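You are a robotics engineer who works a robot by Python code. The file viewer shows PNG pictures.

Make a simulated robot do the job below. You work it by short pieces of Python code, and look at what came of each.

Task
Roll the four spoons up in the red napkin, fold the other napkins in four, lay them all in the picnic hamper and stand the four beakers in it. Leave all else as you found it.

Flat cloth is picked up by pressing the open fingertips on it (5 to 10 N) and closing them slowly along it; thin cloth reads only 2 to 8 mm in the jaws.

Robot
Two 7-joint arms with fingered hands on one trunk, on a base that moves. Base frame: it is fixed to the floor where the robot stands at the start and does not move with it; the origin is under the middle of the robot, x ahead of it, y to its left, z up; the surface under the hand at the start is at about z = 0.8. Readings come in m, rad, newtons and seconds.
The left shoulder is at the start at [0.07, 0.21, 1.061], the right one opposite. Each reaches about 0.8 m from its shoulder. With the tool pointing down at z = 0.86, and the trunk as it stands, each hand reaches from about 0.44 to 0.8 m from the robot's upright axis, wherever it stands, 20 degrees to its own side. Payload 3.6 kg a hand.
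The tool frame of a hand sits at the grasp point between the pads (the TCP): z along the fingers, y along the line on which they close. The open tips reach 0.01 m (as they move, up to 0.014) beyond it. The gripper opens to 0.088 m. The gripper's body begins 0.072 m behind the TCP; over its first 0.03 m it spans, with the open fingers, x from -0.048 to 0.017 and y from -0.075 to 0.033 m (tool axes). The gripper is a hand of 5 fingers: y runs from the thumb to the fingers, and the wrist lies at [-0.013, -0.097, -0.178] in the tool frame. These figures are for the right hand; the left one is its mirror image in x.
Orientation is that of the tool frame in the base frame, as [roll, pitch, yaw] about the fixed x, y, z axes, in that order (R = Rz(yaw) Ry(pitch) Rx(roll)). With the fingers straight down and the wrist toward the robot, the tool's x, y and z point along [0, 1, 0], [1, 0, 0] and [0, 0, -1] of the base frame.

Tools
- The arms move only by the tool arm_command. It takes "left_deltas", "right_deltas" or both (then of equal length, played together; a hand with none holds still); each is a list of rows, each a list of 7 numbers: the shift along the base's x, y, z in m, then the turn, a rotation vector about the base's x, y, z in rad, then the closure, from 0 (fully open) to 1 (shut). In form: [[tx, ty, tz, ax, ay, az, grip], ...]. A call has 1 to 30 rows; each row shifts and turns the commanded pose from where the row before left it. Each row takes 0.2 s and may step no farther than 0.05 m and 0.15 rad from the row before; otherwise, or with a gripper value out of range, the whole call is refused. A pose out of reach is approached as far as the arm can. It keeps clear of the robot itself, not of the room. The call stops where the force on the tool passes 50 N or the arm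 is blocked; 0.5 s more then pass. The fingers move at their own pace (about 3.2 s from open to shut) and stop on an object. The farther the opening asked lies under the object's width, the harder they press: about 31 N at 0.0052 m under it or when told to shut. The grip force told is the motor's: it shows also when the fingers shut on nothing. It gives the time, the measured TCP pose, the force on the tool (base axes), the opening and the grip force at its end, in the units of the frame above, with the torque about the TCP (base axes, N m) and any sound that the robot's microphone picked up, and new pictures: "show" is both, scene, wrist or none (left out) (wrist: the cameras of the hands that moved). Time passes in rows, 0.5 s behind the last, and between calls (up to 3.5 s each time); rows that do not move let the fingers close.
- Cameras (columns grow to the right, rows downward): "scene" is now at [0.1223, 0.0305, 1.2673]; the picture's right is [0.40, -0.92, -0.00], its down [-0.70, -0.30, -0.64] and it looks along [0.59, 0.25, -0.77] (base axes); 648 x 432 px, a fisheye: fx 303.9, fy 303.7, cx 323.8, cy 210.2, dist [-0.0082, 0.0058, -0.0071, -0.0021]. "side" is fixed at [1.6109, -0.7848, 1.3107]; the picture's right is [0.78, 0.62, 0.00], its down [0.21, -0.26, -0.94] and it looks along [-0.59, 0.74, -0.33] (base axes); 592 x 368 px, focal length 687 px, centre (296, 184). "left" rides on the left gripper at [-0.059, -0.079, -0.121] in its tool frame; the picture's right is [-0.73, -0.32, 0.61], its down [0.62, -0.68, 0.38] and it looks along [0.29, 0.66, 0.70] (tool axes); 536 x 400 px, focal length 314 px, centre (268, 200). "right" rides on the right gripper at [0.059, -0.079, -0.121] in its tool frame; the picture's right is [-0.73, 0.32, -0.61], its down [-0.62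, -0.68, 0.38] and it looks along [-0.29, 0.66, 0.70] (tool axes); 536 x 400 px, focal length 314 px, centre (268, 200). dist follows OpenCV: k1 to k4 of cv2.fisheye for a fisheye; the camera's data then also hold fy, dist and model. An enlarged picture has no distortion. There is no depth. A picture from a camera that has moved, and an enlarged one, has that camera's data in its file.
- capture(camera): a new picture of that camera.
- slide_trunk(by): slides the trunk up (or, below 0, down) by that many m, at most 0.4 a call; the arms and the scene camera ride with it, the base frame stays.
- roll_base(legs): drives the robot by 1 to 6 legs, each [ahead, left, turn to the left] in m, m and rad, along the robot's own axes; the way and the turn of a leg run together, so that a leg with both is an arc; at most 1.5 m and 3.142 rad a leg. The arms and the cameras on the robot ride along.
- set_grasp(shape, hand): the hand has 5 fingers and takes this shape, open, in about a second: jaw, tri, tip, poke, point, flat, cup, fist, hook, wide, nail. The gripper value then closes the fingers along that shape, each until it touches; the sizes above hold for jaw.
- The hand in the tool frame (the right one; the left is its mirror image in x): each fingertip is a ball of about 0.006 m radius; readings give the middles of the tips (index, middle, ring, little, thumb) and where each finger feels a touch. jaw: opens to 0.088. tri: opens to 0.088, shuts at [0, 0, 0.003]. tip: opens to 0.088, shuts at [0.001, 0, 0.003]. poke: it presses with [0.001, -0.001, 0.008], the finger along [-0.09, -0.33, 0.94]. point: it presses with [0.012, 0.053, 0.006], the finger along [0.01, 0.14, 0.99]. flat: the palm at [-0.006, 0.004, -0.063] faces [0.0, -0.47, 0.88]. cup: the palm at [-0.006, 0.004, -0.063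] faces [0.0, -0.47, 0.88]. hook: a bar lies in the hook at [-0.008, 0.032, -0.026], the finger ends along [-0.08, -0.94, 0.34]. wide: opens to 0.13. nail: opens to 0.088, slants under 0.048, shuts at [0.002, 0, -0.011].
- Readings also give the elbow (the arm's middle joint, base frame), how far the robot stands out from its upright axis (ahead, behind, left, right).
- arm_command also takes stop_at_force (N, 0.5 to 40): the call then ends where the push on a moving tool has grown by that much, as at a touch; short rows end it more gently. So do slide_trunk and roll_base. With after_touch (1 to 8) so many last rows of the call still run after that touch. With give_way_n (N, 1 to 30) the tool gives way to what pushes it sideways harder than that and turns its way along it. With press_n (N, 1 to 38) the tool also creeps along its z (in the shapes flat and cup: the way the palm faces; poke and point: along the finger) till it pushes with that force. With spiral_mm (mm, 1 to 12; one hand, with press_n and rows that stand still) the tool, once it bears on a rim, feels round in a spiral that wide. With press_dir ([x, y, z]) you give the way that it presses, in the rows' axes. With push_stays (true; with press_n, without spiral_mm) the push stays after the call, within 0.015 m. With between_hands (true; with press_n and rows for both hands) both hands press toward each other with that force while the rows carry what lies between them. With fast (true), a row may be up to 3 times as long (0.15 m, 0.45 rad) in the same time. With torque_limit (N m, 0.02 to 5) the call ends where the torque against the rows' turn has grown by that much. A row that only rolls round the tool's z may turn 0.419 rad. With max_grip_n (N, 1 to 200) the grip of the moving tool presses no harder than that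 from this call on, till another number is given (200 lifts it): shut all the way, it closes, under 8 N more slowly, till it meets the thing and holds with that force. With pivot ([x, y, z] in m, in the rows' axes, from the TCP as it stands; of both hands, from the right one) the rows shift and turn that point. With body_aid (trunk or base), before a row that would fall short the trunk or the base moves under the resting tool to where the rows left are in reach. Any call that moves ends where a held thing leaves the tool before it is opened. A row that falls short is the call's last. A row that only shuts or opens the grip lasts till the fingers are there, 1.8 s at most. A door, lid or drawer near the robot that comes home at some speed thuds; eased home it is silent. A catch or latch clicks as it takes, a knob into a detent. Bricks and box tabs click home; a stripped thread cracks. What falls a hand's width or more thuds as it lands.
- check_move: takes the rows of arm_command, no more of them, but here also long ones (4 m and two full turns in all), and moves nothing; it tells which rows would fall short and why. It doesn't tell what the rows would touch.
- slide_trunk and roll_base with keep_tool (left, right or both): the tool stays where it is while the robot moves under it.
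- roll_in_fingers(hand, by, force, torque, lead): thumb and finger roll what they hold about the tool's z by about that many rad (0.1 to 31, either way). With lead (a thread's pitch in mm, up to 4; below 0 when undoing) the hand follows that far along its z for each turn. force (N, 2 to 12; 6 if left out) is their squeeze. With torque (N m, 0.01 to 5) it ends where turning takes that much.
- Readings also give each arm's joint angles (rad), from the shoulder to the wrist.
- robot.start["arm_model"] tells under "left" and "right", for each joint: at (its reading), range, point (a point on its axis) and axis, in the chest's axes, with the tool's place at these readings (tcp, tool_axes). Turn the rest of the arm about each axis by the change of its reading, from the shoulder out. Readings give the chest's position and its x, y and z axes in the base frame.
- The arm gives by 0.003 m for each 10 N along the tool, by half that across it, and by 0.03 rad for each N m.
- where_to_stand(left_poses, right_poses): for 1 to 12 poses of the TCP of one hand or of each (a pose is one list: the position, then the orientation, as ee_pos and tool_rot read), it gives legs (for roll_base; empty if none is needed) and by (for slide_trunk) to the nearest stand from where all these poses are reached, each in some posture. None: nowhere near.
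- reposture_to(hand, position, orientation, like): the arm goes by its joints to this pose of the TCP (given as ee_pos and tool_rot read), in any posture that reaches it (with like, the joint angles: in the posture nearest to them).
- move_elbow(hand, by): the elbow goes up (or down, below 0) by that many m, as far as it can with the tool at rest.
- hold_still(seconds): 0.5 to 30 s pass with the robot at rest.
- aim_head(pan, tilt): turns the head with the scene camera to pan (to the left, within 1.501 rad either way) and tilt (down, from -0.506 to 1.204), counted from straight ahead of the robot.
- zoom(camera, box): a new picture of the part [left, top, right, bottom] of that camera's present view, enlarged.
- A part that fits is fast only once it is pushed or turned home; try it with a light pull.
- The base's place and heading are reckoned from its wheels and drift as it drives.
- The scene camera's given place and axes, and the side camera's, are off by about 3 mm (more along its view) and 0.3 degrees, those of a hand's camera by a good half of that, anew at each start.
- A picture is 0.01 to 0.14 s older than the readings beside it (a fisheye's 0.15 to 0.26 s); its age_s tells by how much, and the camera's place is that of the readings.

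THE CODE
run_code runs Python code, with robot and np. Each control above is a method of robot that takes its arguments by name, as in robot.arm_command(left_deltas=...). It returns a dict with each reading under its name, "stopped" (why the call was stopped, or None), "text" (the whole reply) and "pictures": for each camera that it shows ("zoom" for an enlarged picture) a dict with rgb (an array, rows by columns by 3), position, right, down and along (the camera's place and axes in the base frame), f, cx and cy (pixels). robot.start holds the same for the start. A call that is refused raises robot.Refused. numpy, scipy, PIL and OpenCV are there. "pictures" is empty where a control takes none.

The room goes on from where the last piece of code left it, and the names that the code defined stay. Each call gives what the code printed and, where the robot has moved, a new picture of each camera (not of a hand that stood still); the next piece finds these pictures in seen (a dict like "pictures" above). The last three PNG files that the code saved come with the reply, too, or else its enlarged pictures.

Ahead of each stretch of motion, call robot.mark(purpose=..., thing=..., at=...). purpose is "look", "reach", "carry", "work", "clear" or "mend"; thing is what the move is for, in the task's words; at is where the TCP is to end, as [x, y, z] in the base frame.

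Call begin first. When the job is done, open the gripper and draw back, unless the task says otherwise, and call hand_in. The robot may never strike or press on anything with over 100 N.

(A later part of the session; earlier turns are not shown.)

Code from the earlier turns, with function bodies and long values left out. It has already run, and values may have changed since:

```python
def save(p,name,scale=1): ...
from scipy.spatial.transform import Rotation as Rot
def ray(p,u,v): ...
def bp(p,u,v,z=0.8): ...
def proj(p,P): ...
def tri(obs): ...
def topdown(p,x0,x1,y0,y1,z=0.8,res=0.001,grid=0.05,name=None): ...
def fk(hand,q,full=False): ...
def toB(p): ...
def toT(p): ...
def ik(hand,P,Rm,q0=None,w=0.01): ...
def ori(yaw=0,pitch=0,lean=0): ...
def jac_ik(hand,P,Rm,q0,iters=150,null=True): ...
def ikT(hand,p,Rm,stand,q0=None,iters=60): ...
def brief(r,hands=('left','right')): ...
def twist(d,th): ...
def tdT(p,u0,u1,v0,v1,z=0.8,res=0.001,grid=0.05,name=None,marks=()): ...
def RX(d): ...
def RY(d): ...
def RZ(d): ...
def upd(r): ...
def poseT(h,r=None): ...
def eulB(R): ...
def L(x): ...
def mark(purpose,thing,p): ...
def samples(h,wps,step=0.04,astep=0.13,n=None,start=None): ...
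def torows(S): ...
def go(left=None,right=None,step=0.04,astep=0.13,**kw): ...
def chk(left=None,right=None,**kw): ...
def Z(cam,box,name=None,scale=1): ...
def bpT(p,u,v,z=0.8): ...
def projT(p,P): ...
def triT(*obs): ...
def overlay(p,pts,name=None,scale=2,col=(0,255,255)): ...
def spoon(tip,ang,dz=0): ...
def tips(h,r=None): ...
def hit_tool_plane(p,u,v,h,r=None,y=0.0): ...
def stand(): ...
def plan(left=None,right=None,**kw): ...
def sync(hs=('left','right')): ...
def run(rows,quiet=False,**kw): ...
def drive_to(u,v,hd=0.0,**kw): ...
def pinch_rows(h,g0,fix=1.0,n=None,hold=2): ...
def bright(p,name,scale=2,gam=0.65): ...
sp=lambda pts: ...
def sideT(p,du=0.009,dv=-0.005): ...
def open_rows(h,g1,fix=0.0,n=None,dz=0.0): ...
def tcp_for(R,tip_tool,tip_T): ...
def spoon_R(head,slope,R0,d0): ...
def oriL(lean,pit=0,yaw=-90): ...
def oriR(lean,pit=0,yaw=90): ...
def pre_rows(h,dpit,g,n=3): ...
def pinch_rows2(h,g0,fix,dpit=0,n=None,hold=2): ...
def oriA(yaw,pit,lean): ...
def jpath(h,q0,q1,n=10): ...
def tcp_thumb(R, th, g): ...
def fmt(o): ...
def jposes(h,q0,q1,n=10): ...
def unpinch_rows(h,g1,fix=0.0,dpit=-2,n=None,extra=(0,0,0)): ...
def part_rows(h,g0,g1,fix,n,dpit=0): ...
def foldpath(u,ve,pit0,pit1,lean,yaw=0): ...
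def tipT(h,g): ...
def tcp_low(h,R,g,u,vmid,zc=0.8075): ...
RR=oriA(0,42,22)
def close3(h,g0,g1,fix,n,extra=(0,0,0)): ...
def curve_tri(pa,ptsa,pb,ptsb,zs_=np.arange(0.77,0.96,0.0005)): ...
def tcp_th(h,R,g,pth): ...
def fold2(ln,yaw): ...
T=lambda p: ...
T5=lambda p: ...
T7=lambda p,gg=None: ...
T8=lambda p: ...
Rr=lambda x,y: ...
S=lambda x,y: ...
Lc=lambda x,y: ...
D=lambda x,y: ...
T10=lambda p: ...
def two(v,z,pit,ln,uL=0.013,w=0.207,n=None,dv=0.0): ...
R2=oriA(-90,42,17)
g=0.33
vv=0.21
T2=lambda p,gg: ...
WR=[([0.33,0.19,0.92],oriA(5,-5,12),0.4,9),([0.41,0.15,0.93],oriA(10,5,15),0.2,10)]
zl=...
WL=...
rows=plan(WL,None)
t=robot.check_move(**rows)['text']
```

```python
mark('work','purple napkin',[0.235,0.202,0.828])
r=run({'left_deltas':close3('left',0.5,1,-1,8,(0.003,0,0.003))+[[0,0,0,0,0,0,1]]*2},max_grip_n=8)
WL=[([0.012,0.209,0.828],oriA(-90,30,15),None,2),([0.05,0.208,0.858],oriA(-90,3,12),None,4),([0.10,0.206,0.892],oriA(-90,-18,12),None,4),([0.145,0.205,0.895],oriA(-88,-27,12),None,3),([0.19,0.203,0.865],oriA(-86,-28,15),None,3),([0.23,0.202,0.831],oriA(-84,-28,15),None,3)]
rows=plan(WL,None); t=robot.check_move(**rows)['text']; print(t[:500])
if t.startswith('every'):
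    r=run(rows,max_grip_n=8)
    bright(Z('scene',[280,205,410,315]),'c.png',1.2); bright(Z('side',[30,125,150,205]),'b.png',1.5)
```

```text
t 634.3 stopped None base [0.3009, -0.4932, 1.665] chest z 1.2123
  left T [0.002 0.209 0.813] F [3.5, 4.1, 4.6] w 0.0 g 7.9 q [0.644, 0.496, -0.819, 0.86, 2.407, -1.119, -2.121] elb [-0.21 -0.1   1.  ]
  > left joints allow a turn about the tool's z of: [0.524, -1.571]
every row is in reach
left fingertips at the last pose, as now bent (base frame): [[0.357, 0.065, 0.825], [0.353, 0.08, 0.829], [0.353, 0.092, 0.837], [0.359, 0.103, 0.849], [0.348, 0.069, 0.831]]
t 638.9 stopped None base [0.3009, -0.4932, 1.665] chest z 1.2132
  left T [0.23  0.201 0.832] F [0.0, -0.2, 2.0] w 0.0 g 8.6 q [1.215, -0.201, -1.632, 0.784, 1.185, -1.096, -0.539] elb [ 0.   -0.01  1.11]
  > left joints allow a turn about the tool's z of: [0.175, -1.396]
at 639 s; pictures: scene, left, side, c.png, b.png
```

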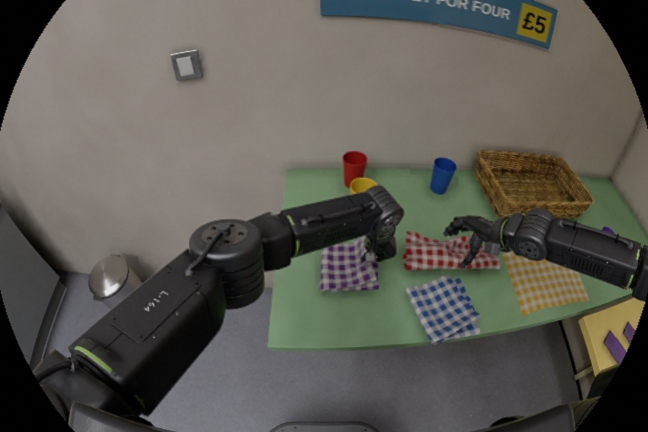

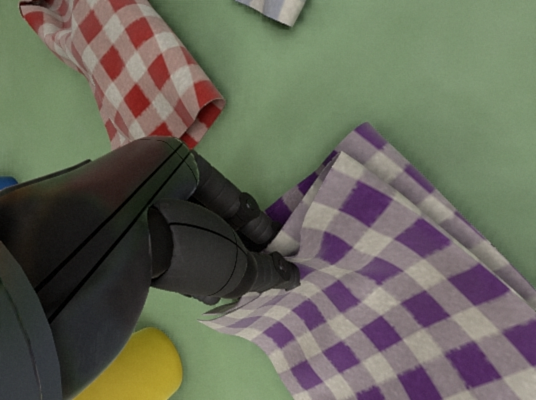

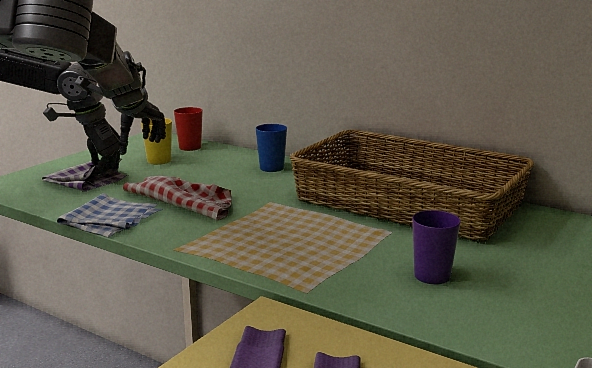

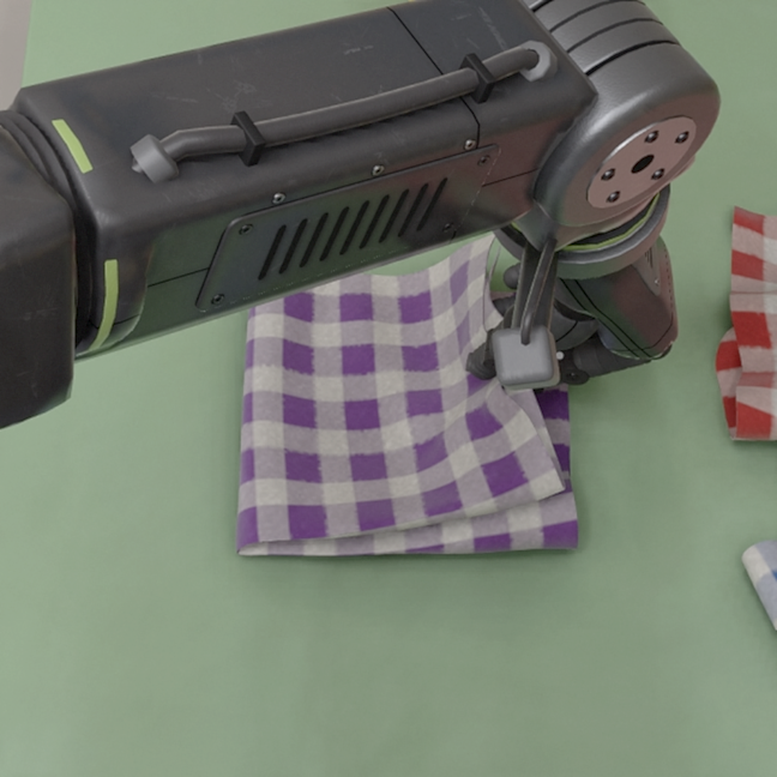

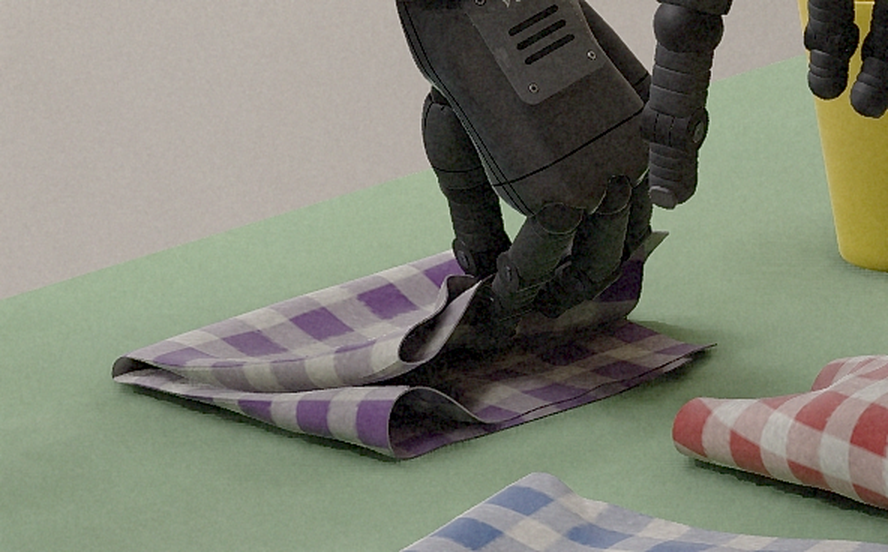

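```python
WL=[([0.238,0.193,0.825],None,None,2),([0.236,0.193,0.829],None,0.76,4),([0.262,0.193,0.831],oriA(-82,-15,12),0.74,4),([0.262,0.19,0.87],oriA(-75,-8,12),0.7,3)]
rows=plan(WL,None); t=robot.check_move(**rows)['text']; print(t[:500])
mark('clear','purple napkin',[0.262,0.19,0.87])
if t.startswith('every'):
    r=run(rows,max_grip_n=8)
    bright(Z('left',[200,60,536,400]),'c.png',1.4); bright(Z('side',[30,125,150,205]),'b.png',1.5)
```

```text
every row is in reach
left fingertips at the last pose, as now bent (base frame): [[0.392, 0.056, 0.865], [0.385, 0.07, 0.869], [0.38, 0.082, 0.876], [0.38, 0.092, 0.888], [0.381, 0.059, 0.868]]
t 642.8 stopped None base [0.3009, -0.4932, 1.665] chest z 1.2132
  left T [0.261 0.189 0.871] F [0.4, 0.8, 2.6] w 0.0278 g 0.0 q [1.189, -0.003, -1.508, 1.15, 1.084, -0.941, -0.194] elb [-0.06  0.    1.1 ]
  > left joints allow a turn about the tool's z of: [0.698, -1.571]
at 643 s; pictures: scene, left, side, c.png, b.png
```

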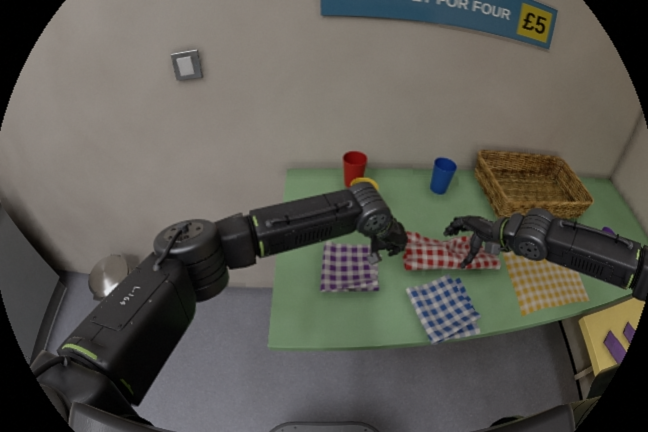

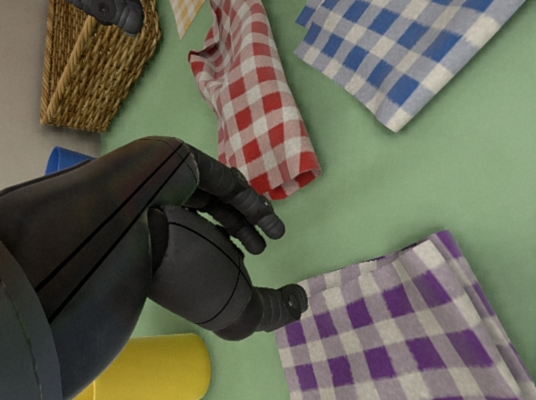

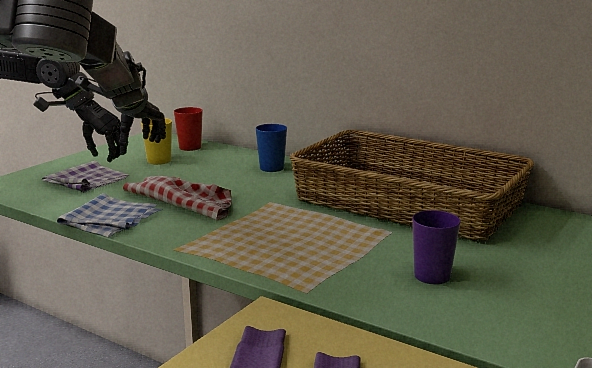

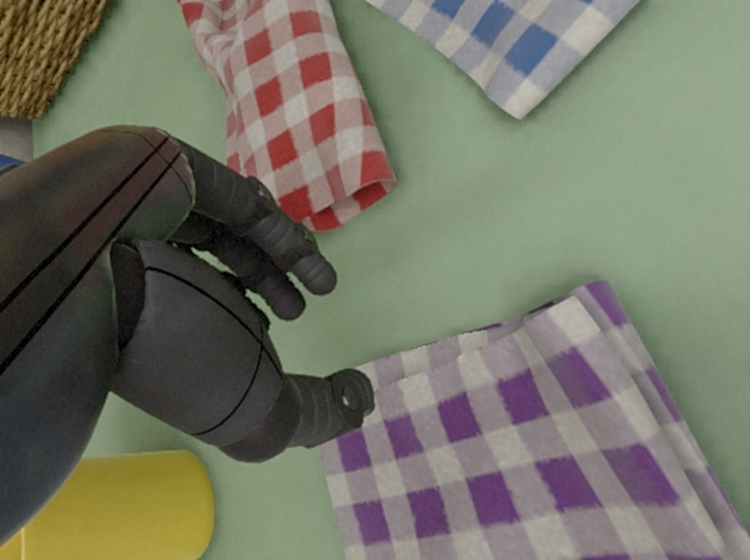

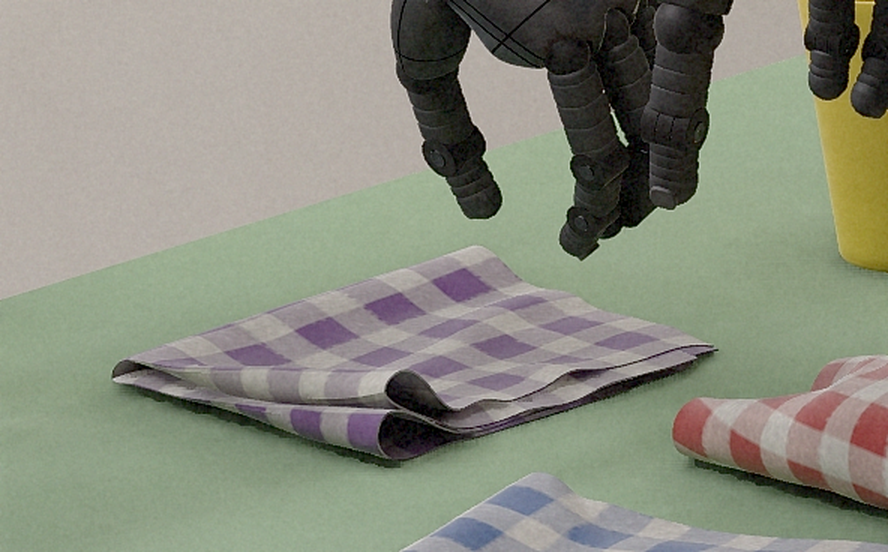

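```python
mark('reach','yellow napkin',[0.665,0.03,0.82])
rows=plan([([0.17,0.13,0.91],oriA(-20,15,-15),0.3,10)],[([0.385,0.12,0.92],oriA(0,12,15),0.3,10)])
t=robot.check_move(**rows)['text']; print(t[:300])
r=run(rows)
r=drive_to(0.60,-0.355)
sc=robot.capture(camera='scene')['pictures']['scene']; tdT(sc,0.5,1.2,-0.4,0.4,z=0.8,res=0.001,name='a.png')
sd=robot.capture(camera='side')['pictures']['side']; tdT(sd,0.5,1.2,-0.4,0.4,z=0.8,res=0.001,name='b.png')
```

```text
every row is in reach
left fingertips at the last pose, as now bent (base frame): [[0.312, 0.01, 0.914], [0.3, 0.014, 0.911], [0.286, 0.018, 0.91], [0.271, 0.022, 0.916], [0.298, -0.025, 0.904]]
right fingertips at the last pose, as now bent (base frame): [[0.508, 0.043, 0.928], [0.523, 0.045, 0.924
t 645.5 stopped None base [0.3009, -0.4932, 1.665] chest z 1.212
  left T [0.169 0.13  0.911] F [1.4, 0.9, 2.0] w 0.0608 g 0.2 q [0.75, 0.487, -1.211, 1.995, 0.244, -1.047, 1.126] elb [-0.21 -0.08  1.01]
  right T [0.385 0.12  0.921] F [-0.3, 0.0, -1.4] w 0.0608 g 0.1 q [1.436, 1.388, -1.967, 2.201, 0.267, -0.599, 1.613] elb [ 0.63 -0.2   1.19]
  > left joints allow a turn about the tool's z of: [0.873, -0.349]
  > right joints allow a turn about the tool's z of: [1.92, -0.524]
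t 648.6 stopped None base [0.7914, -0.4464, 1.664] chest z 1.212
  left T [0.661 0.127 0.911] F [0.9, 1.1, 1.7] w 0.0608 g 0.0 q [0.749, 0.49, -1.211, 1.998, 0.244, -1.049, 1.126] elb [ 0.29 -0.08  1.01]
  right T [0.876 0.117 0.921] F [0.1, -0.6, -1.6] w 0.0608 g 0.2 q [1.436, 1.384, -1.967, 2.204, 0.265, -0.602, 1.616] elb [ 1.12 -0.2   1.19]
stand [ 0.616 -0.35   0.069  1.212]
at 649 s; pictures: scene, right, left, side, a.png, b.png
```

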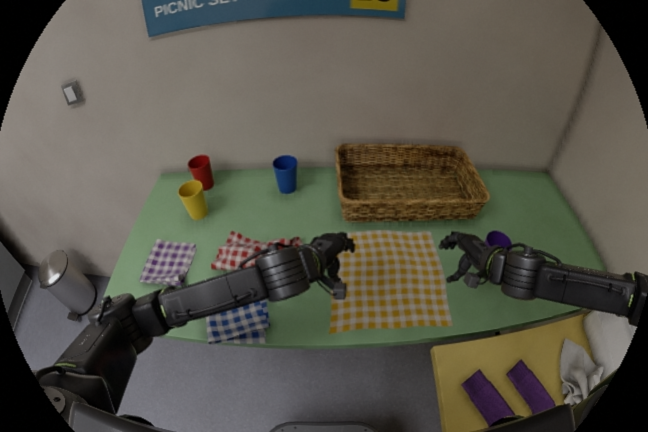

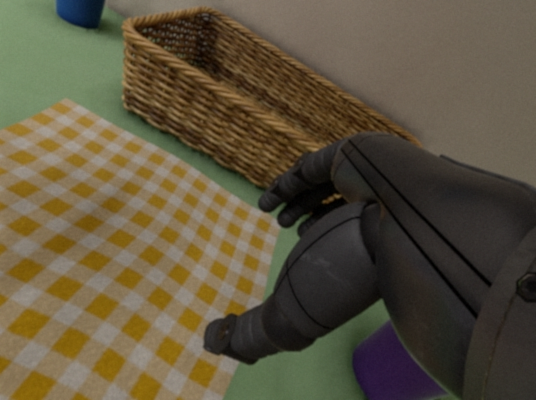

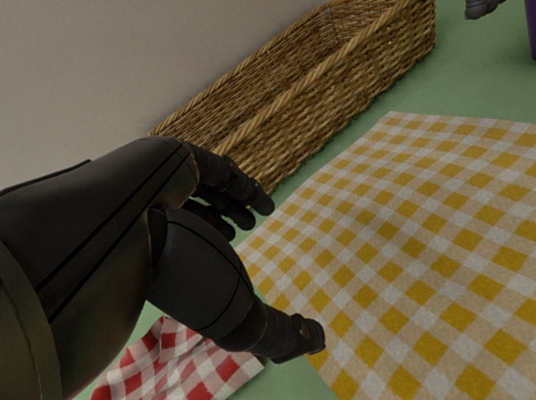

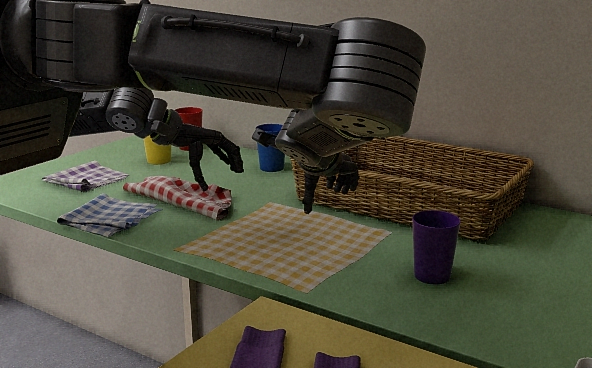

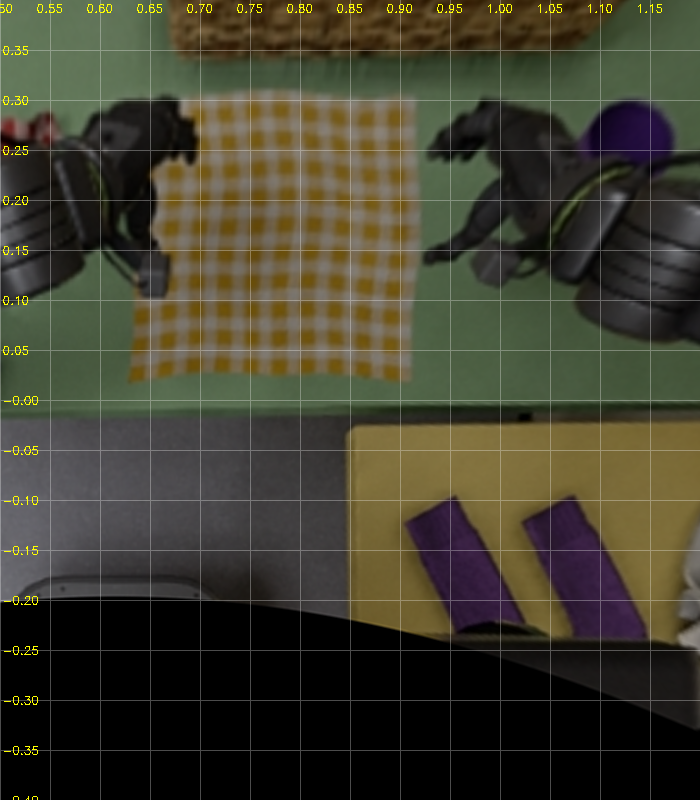

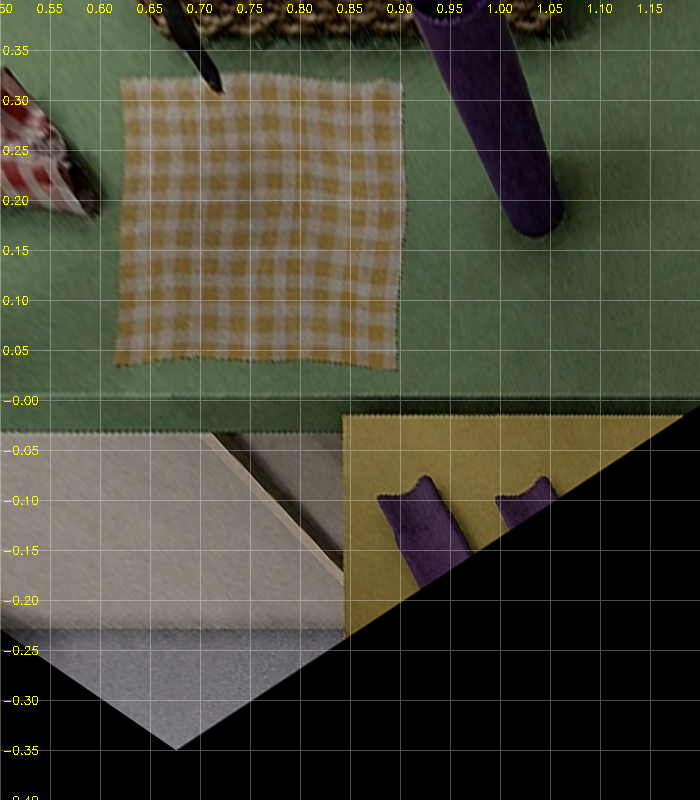

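```python
RLy=oriA(-8,38,-28); RRy=oriA(0,15,15)
pL=tcp_low('left',RLy,0.2,0.662,0.047); pR=tcp_th('right',RRy,0.3,[0.868,0.06,0.808])
print((pL+tipT('left',0.2)@RLy.T).round(4))
RLs=oriA(0,42,-24)
WL=[(pL+[0,-0.005,0.06],RLy,0.2,6),(pL,None,None,3),(pL+[-0.008,-0.046,0],None,None,3),(tcp_th('left',RLs,0.35,[0.655,-0.014,0.776]),RLs,0.35,3),([0.655,-0.005,0.82],None,1,3),([0.657,0.075,0.896],oriA(0,5,-22),1,5),([0.66,0.24,0.825],oriA(0,-35,-12),1,6)]
WR=[(pR+[0,0,0.04],RRy,0.3,6),(pR,None,None,3),(pR+[-0.008,-0.038,0],None,None,3),(tcp_th('right',RR,0.5,[0.77,0.0,0.814]),RR,0.5,3),([0.865,0.01,0.825],None,1,3),([0.867,0.075,0.896],oriA(0,5,22),1,5),([0.87,0.24,0.825],oriA(0,-35,12),1,6)]
rows=plan(WL,WR); print(len(rows['left_deltas']))
def coarse(rows,k=2):
    out={}
    for key,v in rows.items():
        o=[]
        for i in range(0,len(v),k):
            b=v[i:i+k]; R=Rot.identity()
            for x in b: R=Rot.from_rotvec(x[3:6])*R
            o.append(L(np.r_[np.sum([x[:3] for x in b],0),R.as_rotvec(),b[-1][6]]))
        out[key]=o
    return out
print(robot.check_move(**coarse(rows))['text'][:900])
```

```text
[[ 0.676  0.041  0.816]
 [ 0.664  0.047  0.811]
 [ 0.651  0.051  0.807]
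 [ 0.633  0.051  0.811]
 [ 0.662 -0.021  0.764]]
30
left hand would fall short: row 15 (row 15: the arm is stretched; short by 0.006 m and 0.017 rad; the last pose is in reach with the trunk moved by -0.05 m; with body_aid the robot looks for a place from which the rows are in reach)
left fingertips at the last pose, as now bent (base frame): [[0.785, 0.178, 0.802], [0.771, 0.176, 0.799], [0.758, 0.174, 0.799], [0.742, 0.179, 0.805], [0.786, 0.117, 0.843]]
right fingertips at the last pose, as now bent (base frame): [[0.984, 0.197, 0.802], [0.997, 0.197, 0.799], [1.012, 0.198, 0.799], [1.026, 0.206, 0.806], [0.994, 0.136, 0.845]]
at 649 s; pictures: scene, side
```

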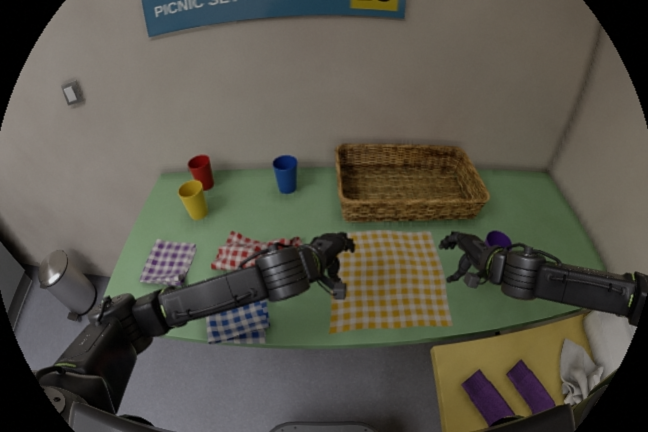

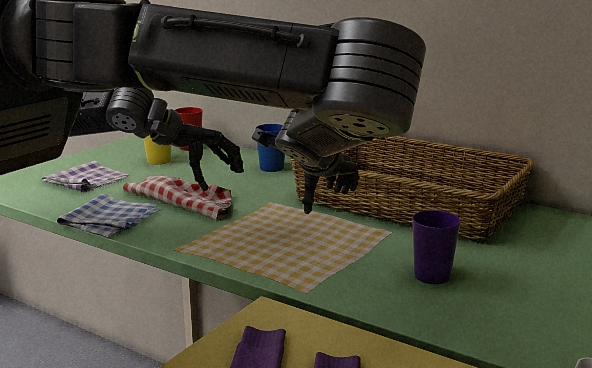

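```python
WL=[(pL+[0,0.0,0.07],RLy,0.2,7),(pL+[0,0,0.0],None,None,5)]
WR=[(pR+[0,0,0.05],RRy,0.3,7),(pR+[0,0,0.0],None,None,5)]
rows=plan(WL,WR); t=robot.check_move(**rows)['text']; print(t[:100])
r=run(rows)
for h in ('left','right'): print(tips(h).round(4))
```

```text
every row is in reach
left fingertips at the last pose, as now bent (base frame): [[0.816, -0.051, 0
t 651.6 stopped None base [0.7915, -0.4464, 1.663] chest z 1.2125
  left T [0.667 0.01  0.791] F [2.3, 1.6, 2.6] w 0.0694 g 0.2 q [0.056, 0.476, -1.196, 1.824, -1.26, -0.651, 1.995] elb [ 0.29 -0.26  0.93]
  right T [0.869 0.095 0.82 ] F [-0.3, -0.4, -0.5] w 0.0608 g 0.2 q [1.044, 1.246, -1.906, 2.037, -0.38, -0.616, 2.115] elb [ 1.11 -0.18  1.14]
  > right_touch: [-, -, -, -, [-0.0046, -0.0403, 0.0097]]
  > left joints allow a turn about the tool's z of: [2.793, -1.745]
  > right joints allow a turn about the tool's z of: [1.571, -0.524]
[[ 0.677  0.042  0.816]
 [ 0.665  0.048  0.81 ]
 [ 0.653  0.051  0.807]
 [ 0.636  0.051  0.811]
 [ 0.664 -0.022  0.764]]
[[0.864 0.131 0.827]
 [0.878 0.133 0.824]
 [0.893 0.132 0.823]
 [0.907 0.132 0.832]
 [0.869 0.058 0.808]]
at 652 s; pictures: scene, right, left, side
```

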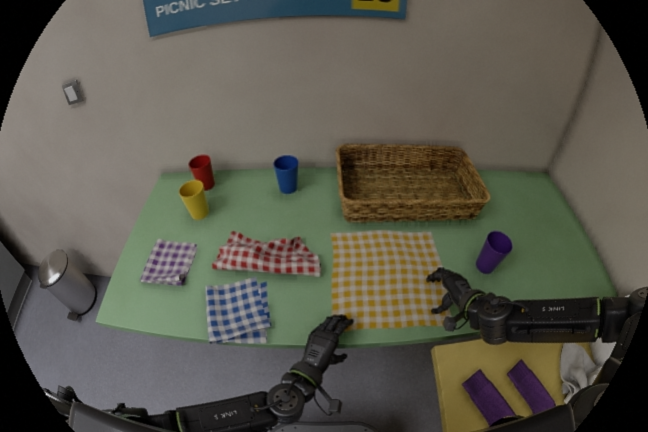

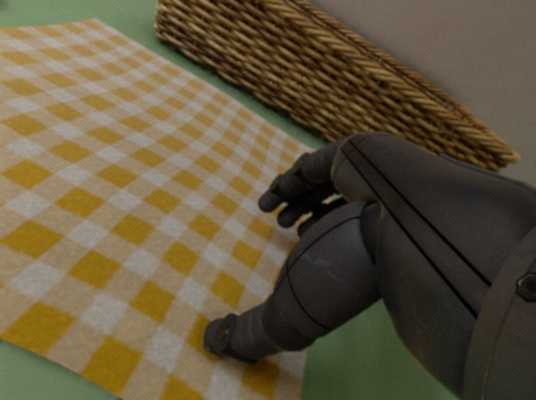

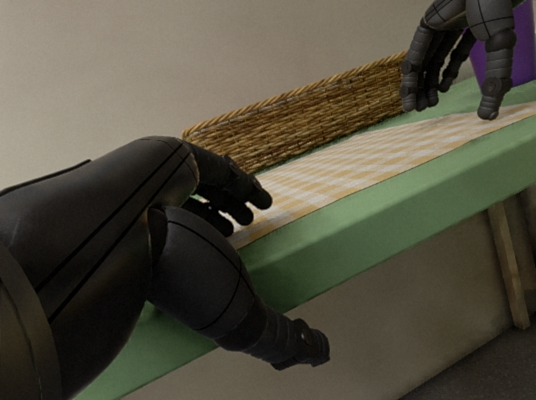

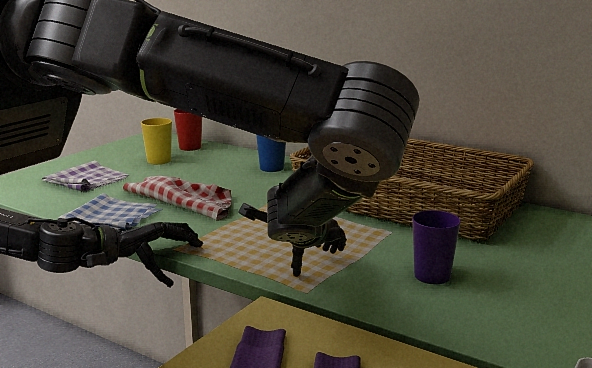

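```python
mark('work','yellow napkin',pL+[-0.006,-0.048,0])
WL=[(pL+[0,0,-0.0025],None,None,2),(None,None,None,1),(pL+[-0.006,-0.049,-0.0025],None,None,7)]
WR=[(pR+[0,0,-0.0008],None,None,2),(None,None,None,1),(pR+[-0.006,-0.040,-0.0008],None,None,7)]
r=go(WL,WR)
for h in ('left','right'): print(tips(h).round(4))
z=Z('scene',[300,220,480,370]); tdT(z,0.58,0.96,-0.08,0.30,z=0.802,res=0.0005,grid=0.02,name='a.png'); bright(Z('side',[150,220,330,320]),'b.png',1.6)
```

```text
t 654.3 stopped None base [0.7915, -0.4464, 1.663] chest z 1.2126
  left T [ 0.661 -0.039  0.788] F [2.6, 2.5, 3.7] w 0.0694 g 0.1 q [-0.031, 0.522, -1.248, 1.885, -1.374, -0.723, 2.037] elb [ 0.28 -0.28  0.93]
  right T [0.864 0.056 0.82 ] F [0.1, 0.7, 0.9] w 0.0616 g 0.1 q [1.012, 1.297, -1.958, 2.143, -0.475, -0.698, 2.154] elb [ 1.11 -0.2   1.15]
  > right_touch: [-, -, -, -, [-0.0058, -0.0417, 0.0087]]
  > left joints allow a turn about the tool's z of: [4.538, -1.745]
  > right joints allow a turn about the tool's z of: [1.396, -0.524]
[[ 0.671 -0.006  0.813]
 [ 0.659 -0.     0.808]
 [ 0.646  0.004  0.805]
 [ 0.63   0.001  0.81 ]
 [ 0.658 -0.071  0.761]]
[[0.859 0.092 0.827]
 [0.873 0.093 0.824]
 [0.887 0.093 0.823]
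 [0.902 0.092 0.832]
 [0.864 0.019 0.808]]
at 654 s; pictures: scene, right, left, side, a.png, b.png
```

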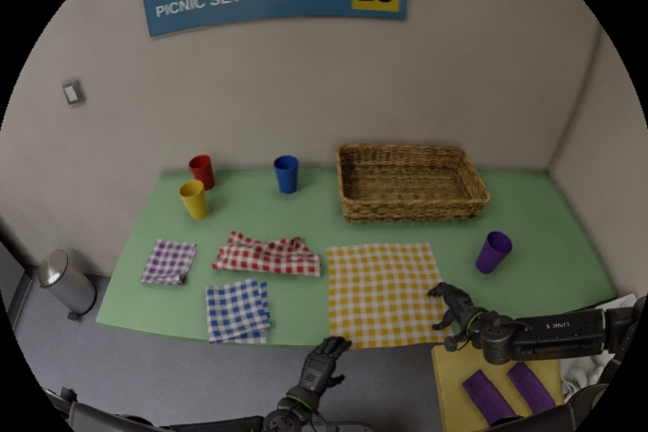

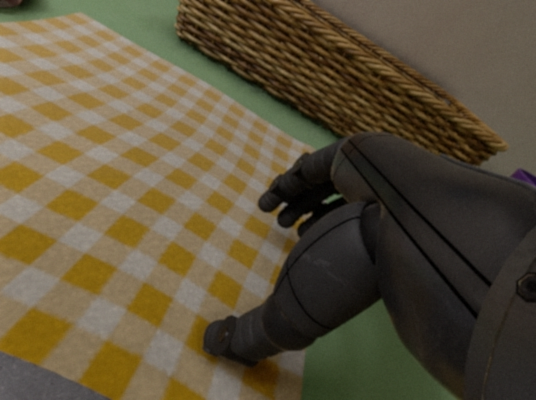

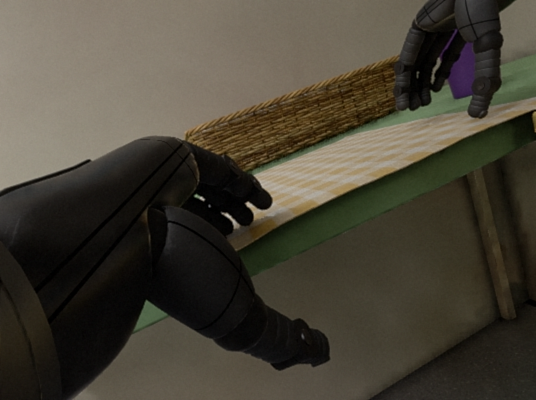

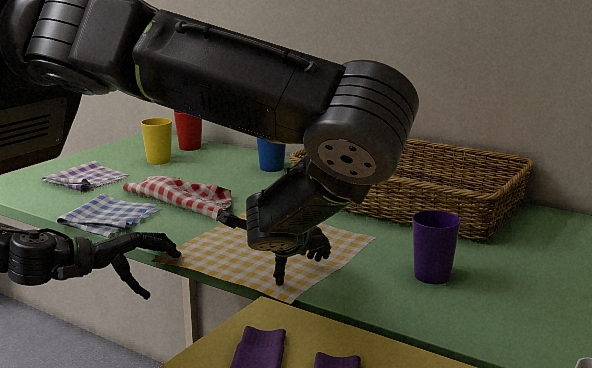

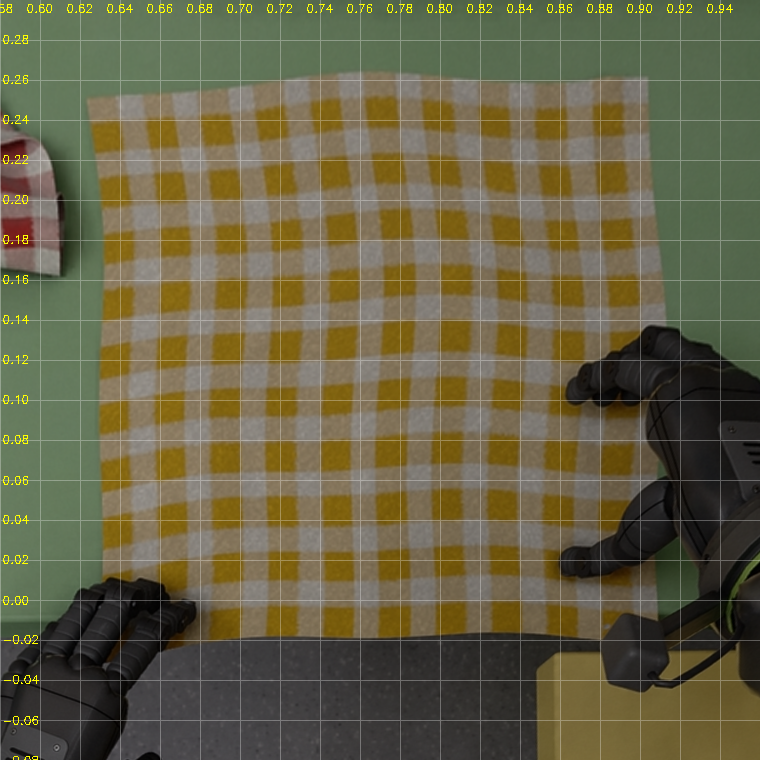

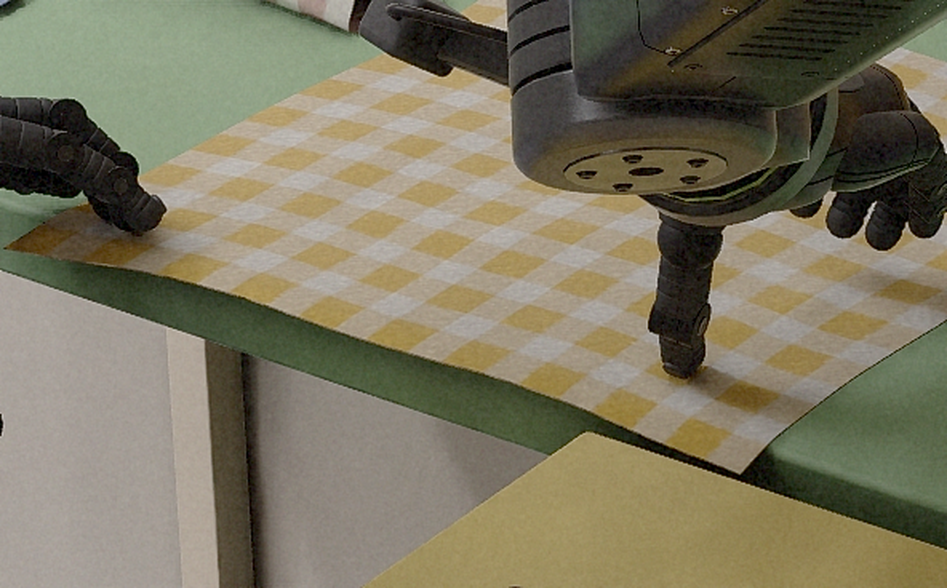

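```python
RLs=oriA(-4,42,-22); Ts=lambda p,gg:tcp_th('left',RLs,gg,p)
WL=[(pL+[-0.006,-0.054,-0.0025],None,None,2),(pL+[-0.006,-0.052,0.008],None,0.25,1),(Ts([0.657,-0.035,0.776],0.35),RLs,0.35,3),(Ts([0.657,-0.0165,0.777],0.35),None,0.35,2),(Ts([0.657,-0.0175,0.791],0.38),None,0.38,2),(Ts([0.657,-0.0175,0.803],0.5),None,0.5,3)]
rows=plan(WL,None); t=robot.check_move(**rows)['text']; print(t[:300])
if t.startswith('every'):
    r=run(rows); print(tips('left').round(4))
    bright(Z('left',[170,150,440,400]),'a.png',1.4,0.55); bright(Z('side',[130,215,230,285]),'b.png',1.5)
```

```text
every row is in reach
left fingertips at the last pose, as now bent (base frame): [[0.807, -0.056, 0.85], [0.793, -0.053, 0.846], [0.78, -0.051, 0.845], [0.764, -0.057, 0.85], [0.803, -0.118, 0.794]]
t 658.1 stopped None base [0.7915, -0.4464, 1.663] chest z 1.2117
  left T [0.659 0.002 0.823] F [2.9, 1.3, 2.0] w 0.0432 g 0.1 q [-0.016, 0.449, -1.187, 1.936, -1.281, -0.834, 1.805] elb [ 0.3  -0.28  0.92]
  > right_touch: [-, -, -, -, [-0.0055, -0.0406, 0.0096]]
  > left joints allow a turn about the tool's z of: [2.618, -1.396]
[[ 0.667  0.023  0.841]
 [ 0.653  0.027  0.838]
 [ 0.64   0.03   0.835]
 [ 0.624  0.03   0.84 ]
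 [ 0.659 -0.017  0.803]]
at 658 s; pictures: scene, left, side, a.png, b.png
```

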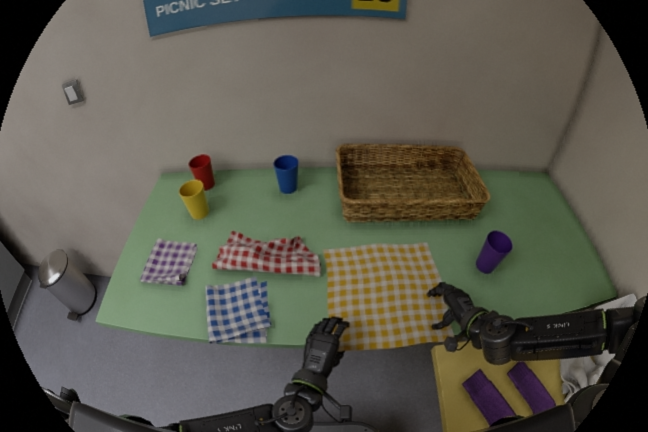

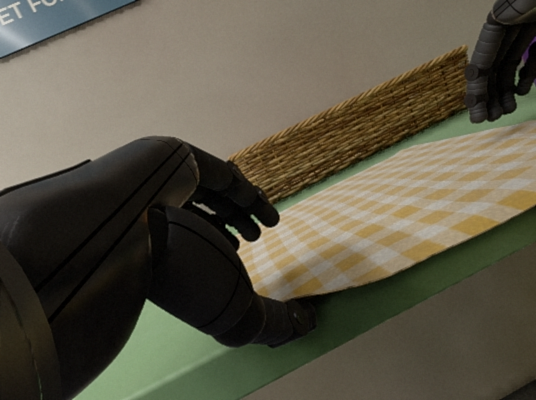

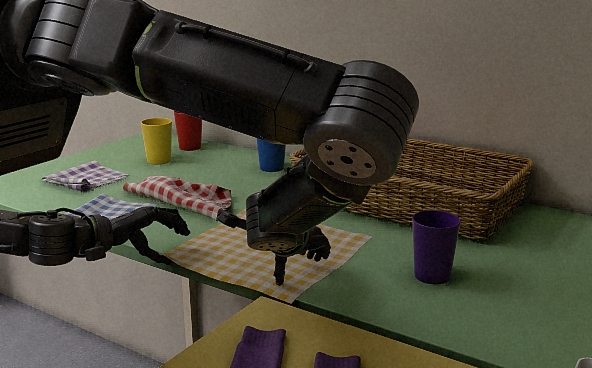

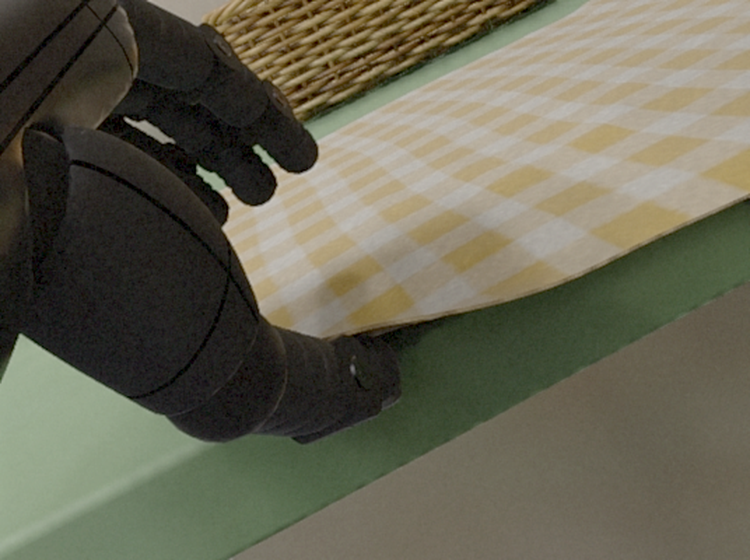

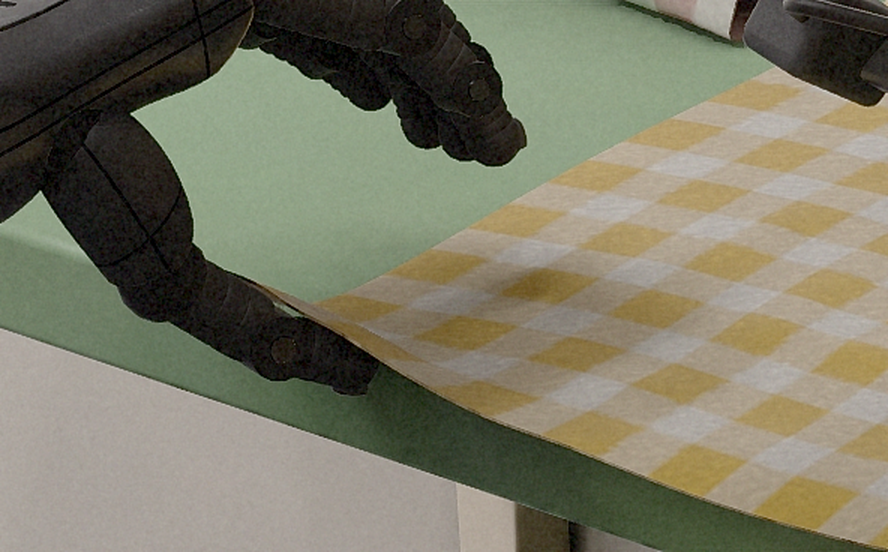

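```python
r=run({'left_deltas':close3('left',0.5,1,-1,8,(0,0.002,0.003))+[[0,0,0,0,0,0,1]]*2},max_grip_n=9)
mark('reach','yellow napkin',[0.876,0.018,0.822])
Tr=lambda p,gg=0.55:tcp_th('right',RR,gg,p)
WL=[(None,None,None,2),([0.656,-0.003,0.828],oriA(-3,38,-22),None,2),([0.656,0.02,0.86],oriA(0,25,-22),None,6)]
WR=[(pR+[-0.006,-0.04,0.018],None,0.3,2),(Tr([0.83,-0.03,0.84]),oriA(0,32,20),0.45,4),(Tr([0.775,-0.04,0.817]),RR,0.55,4)]
rows=plan(WL,WR); t=robot.check_move(**rows)['text']; print(t[:300])
if t.startswith('every'):
    r=run(rows,max_grip_n=9); print(tips('right').round(4))
    zs=Z('scene',[310,280,470,370]); bright(zs,'a.png',1.4,0.7); zr=robot.capture(camera='right')['pictures']['right']; bright(zr,'b.png',1.7,0.6); bright(Z('side',[140,190,330,320]),'c.png',1.6)
```

```text
t 660.8 stopped None base [0.7915, -0.4464, 1.663] chest z 1.2117
  left T [ 0.658 -0.011  0.813] F [2.8, 2.4, 4.3] w 0.0 g 5.1 q [-0.044, 0.454, -1.203, 1.913, -1.349, -0.843, 1.857] elb [ 0.3  -0.29  0.92]
  > left_touch: [-, -, [0.0267, -0.0007, 0.0069], -, -]
  > right_touch: [-, -, -, -, [-0.0043, -0.0407, 0.0091]]
  > left joints allow a turn about the tool's z of: [3.665, -1.396]
every row is in reach
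left fingertips at the last pose, as now bent (base frame): [[0.805, -0.066, 0.86], [0.79, -0.066, 0.853], [0.777, -0.069, 0.852], [0.761, -0.072, 0.856], [0.799, -0.074, 0.854]]
right fingertips at the last pose, as now bent (base frame): [[0.913, -0.073, 0.859], [0.926, -0.06
t 663.5 stopped None base [0.7915, -0.4464, 1.663] chest z 1.2119
  left T [0.656 0.02  0.86 ] F [1.5, 0.6, 1.1] w 0.0 g 4.1 q [0.063, 0.396, -1.1, 2.155, -0.653, -1.07, 1.36] elb [ 0.31 -0.25  0.92]
  right T [ 0.777 -0.022  0.836] F [-1.1, -0.4, -1.7] w 0.0397 g 0.0 q [0.567, 1.098, -1.943, 2.164, -1.319, -1.253, 2.396] elb [ 1.09 -0.2   1.07]
  > left joints allow a turn about the tool's z of: [3.84, -0.873]
  > right joints allow a turn about the tool's z of: [1.92, -2.094]
[[ 0.772 -0.002  0.853]
 [ 0.784  0.002  0.85 ]
 [ 0.799  0.004  0.848]
 [ 0.814  0.001  0.852]
 [ 0.776 -0.039  0.817]]
at 664 s; pictures: scene, right, left, side, a.png, b.png, c.png
```

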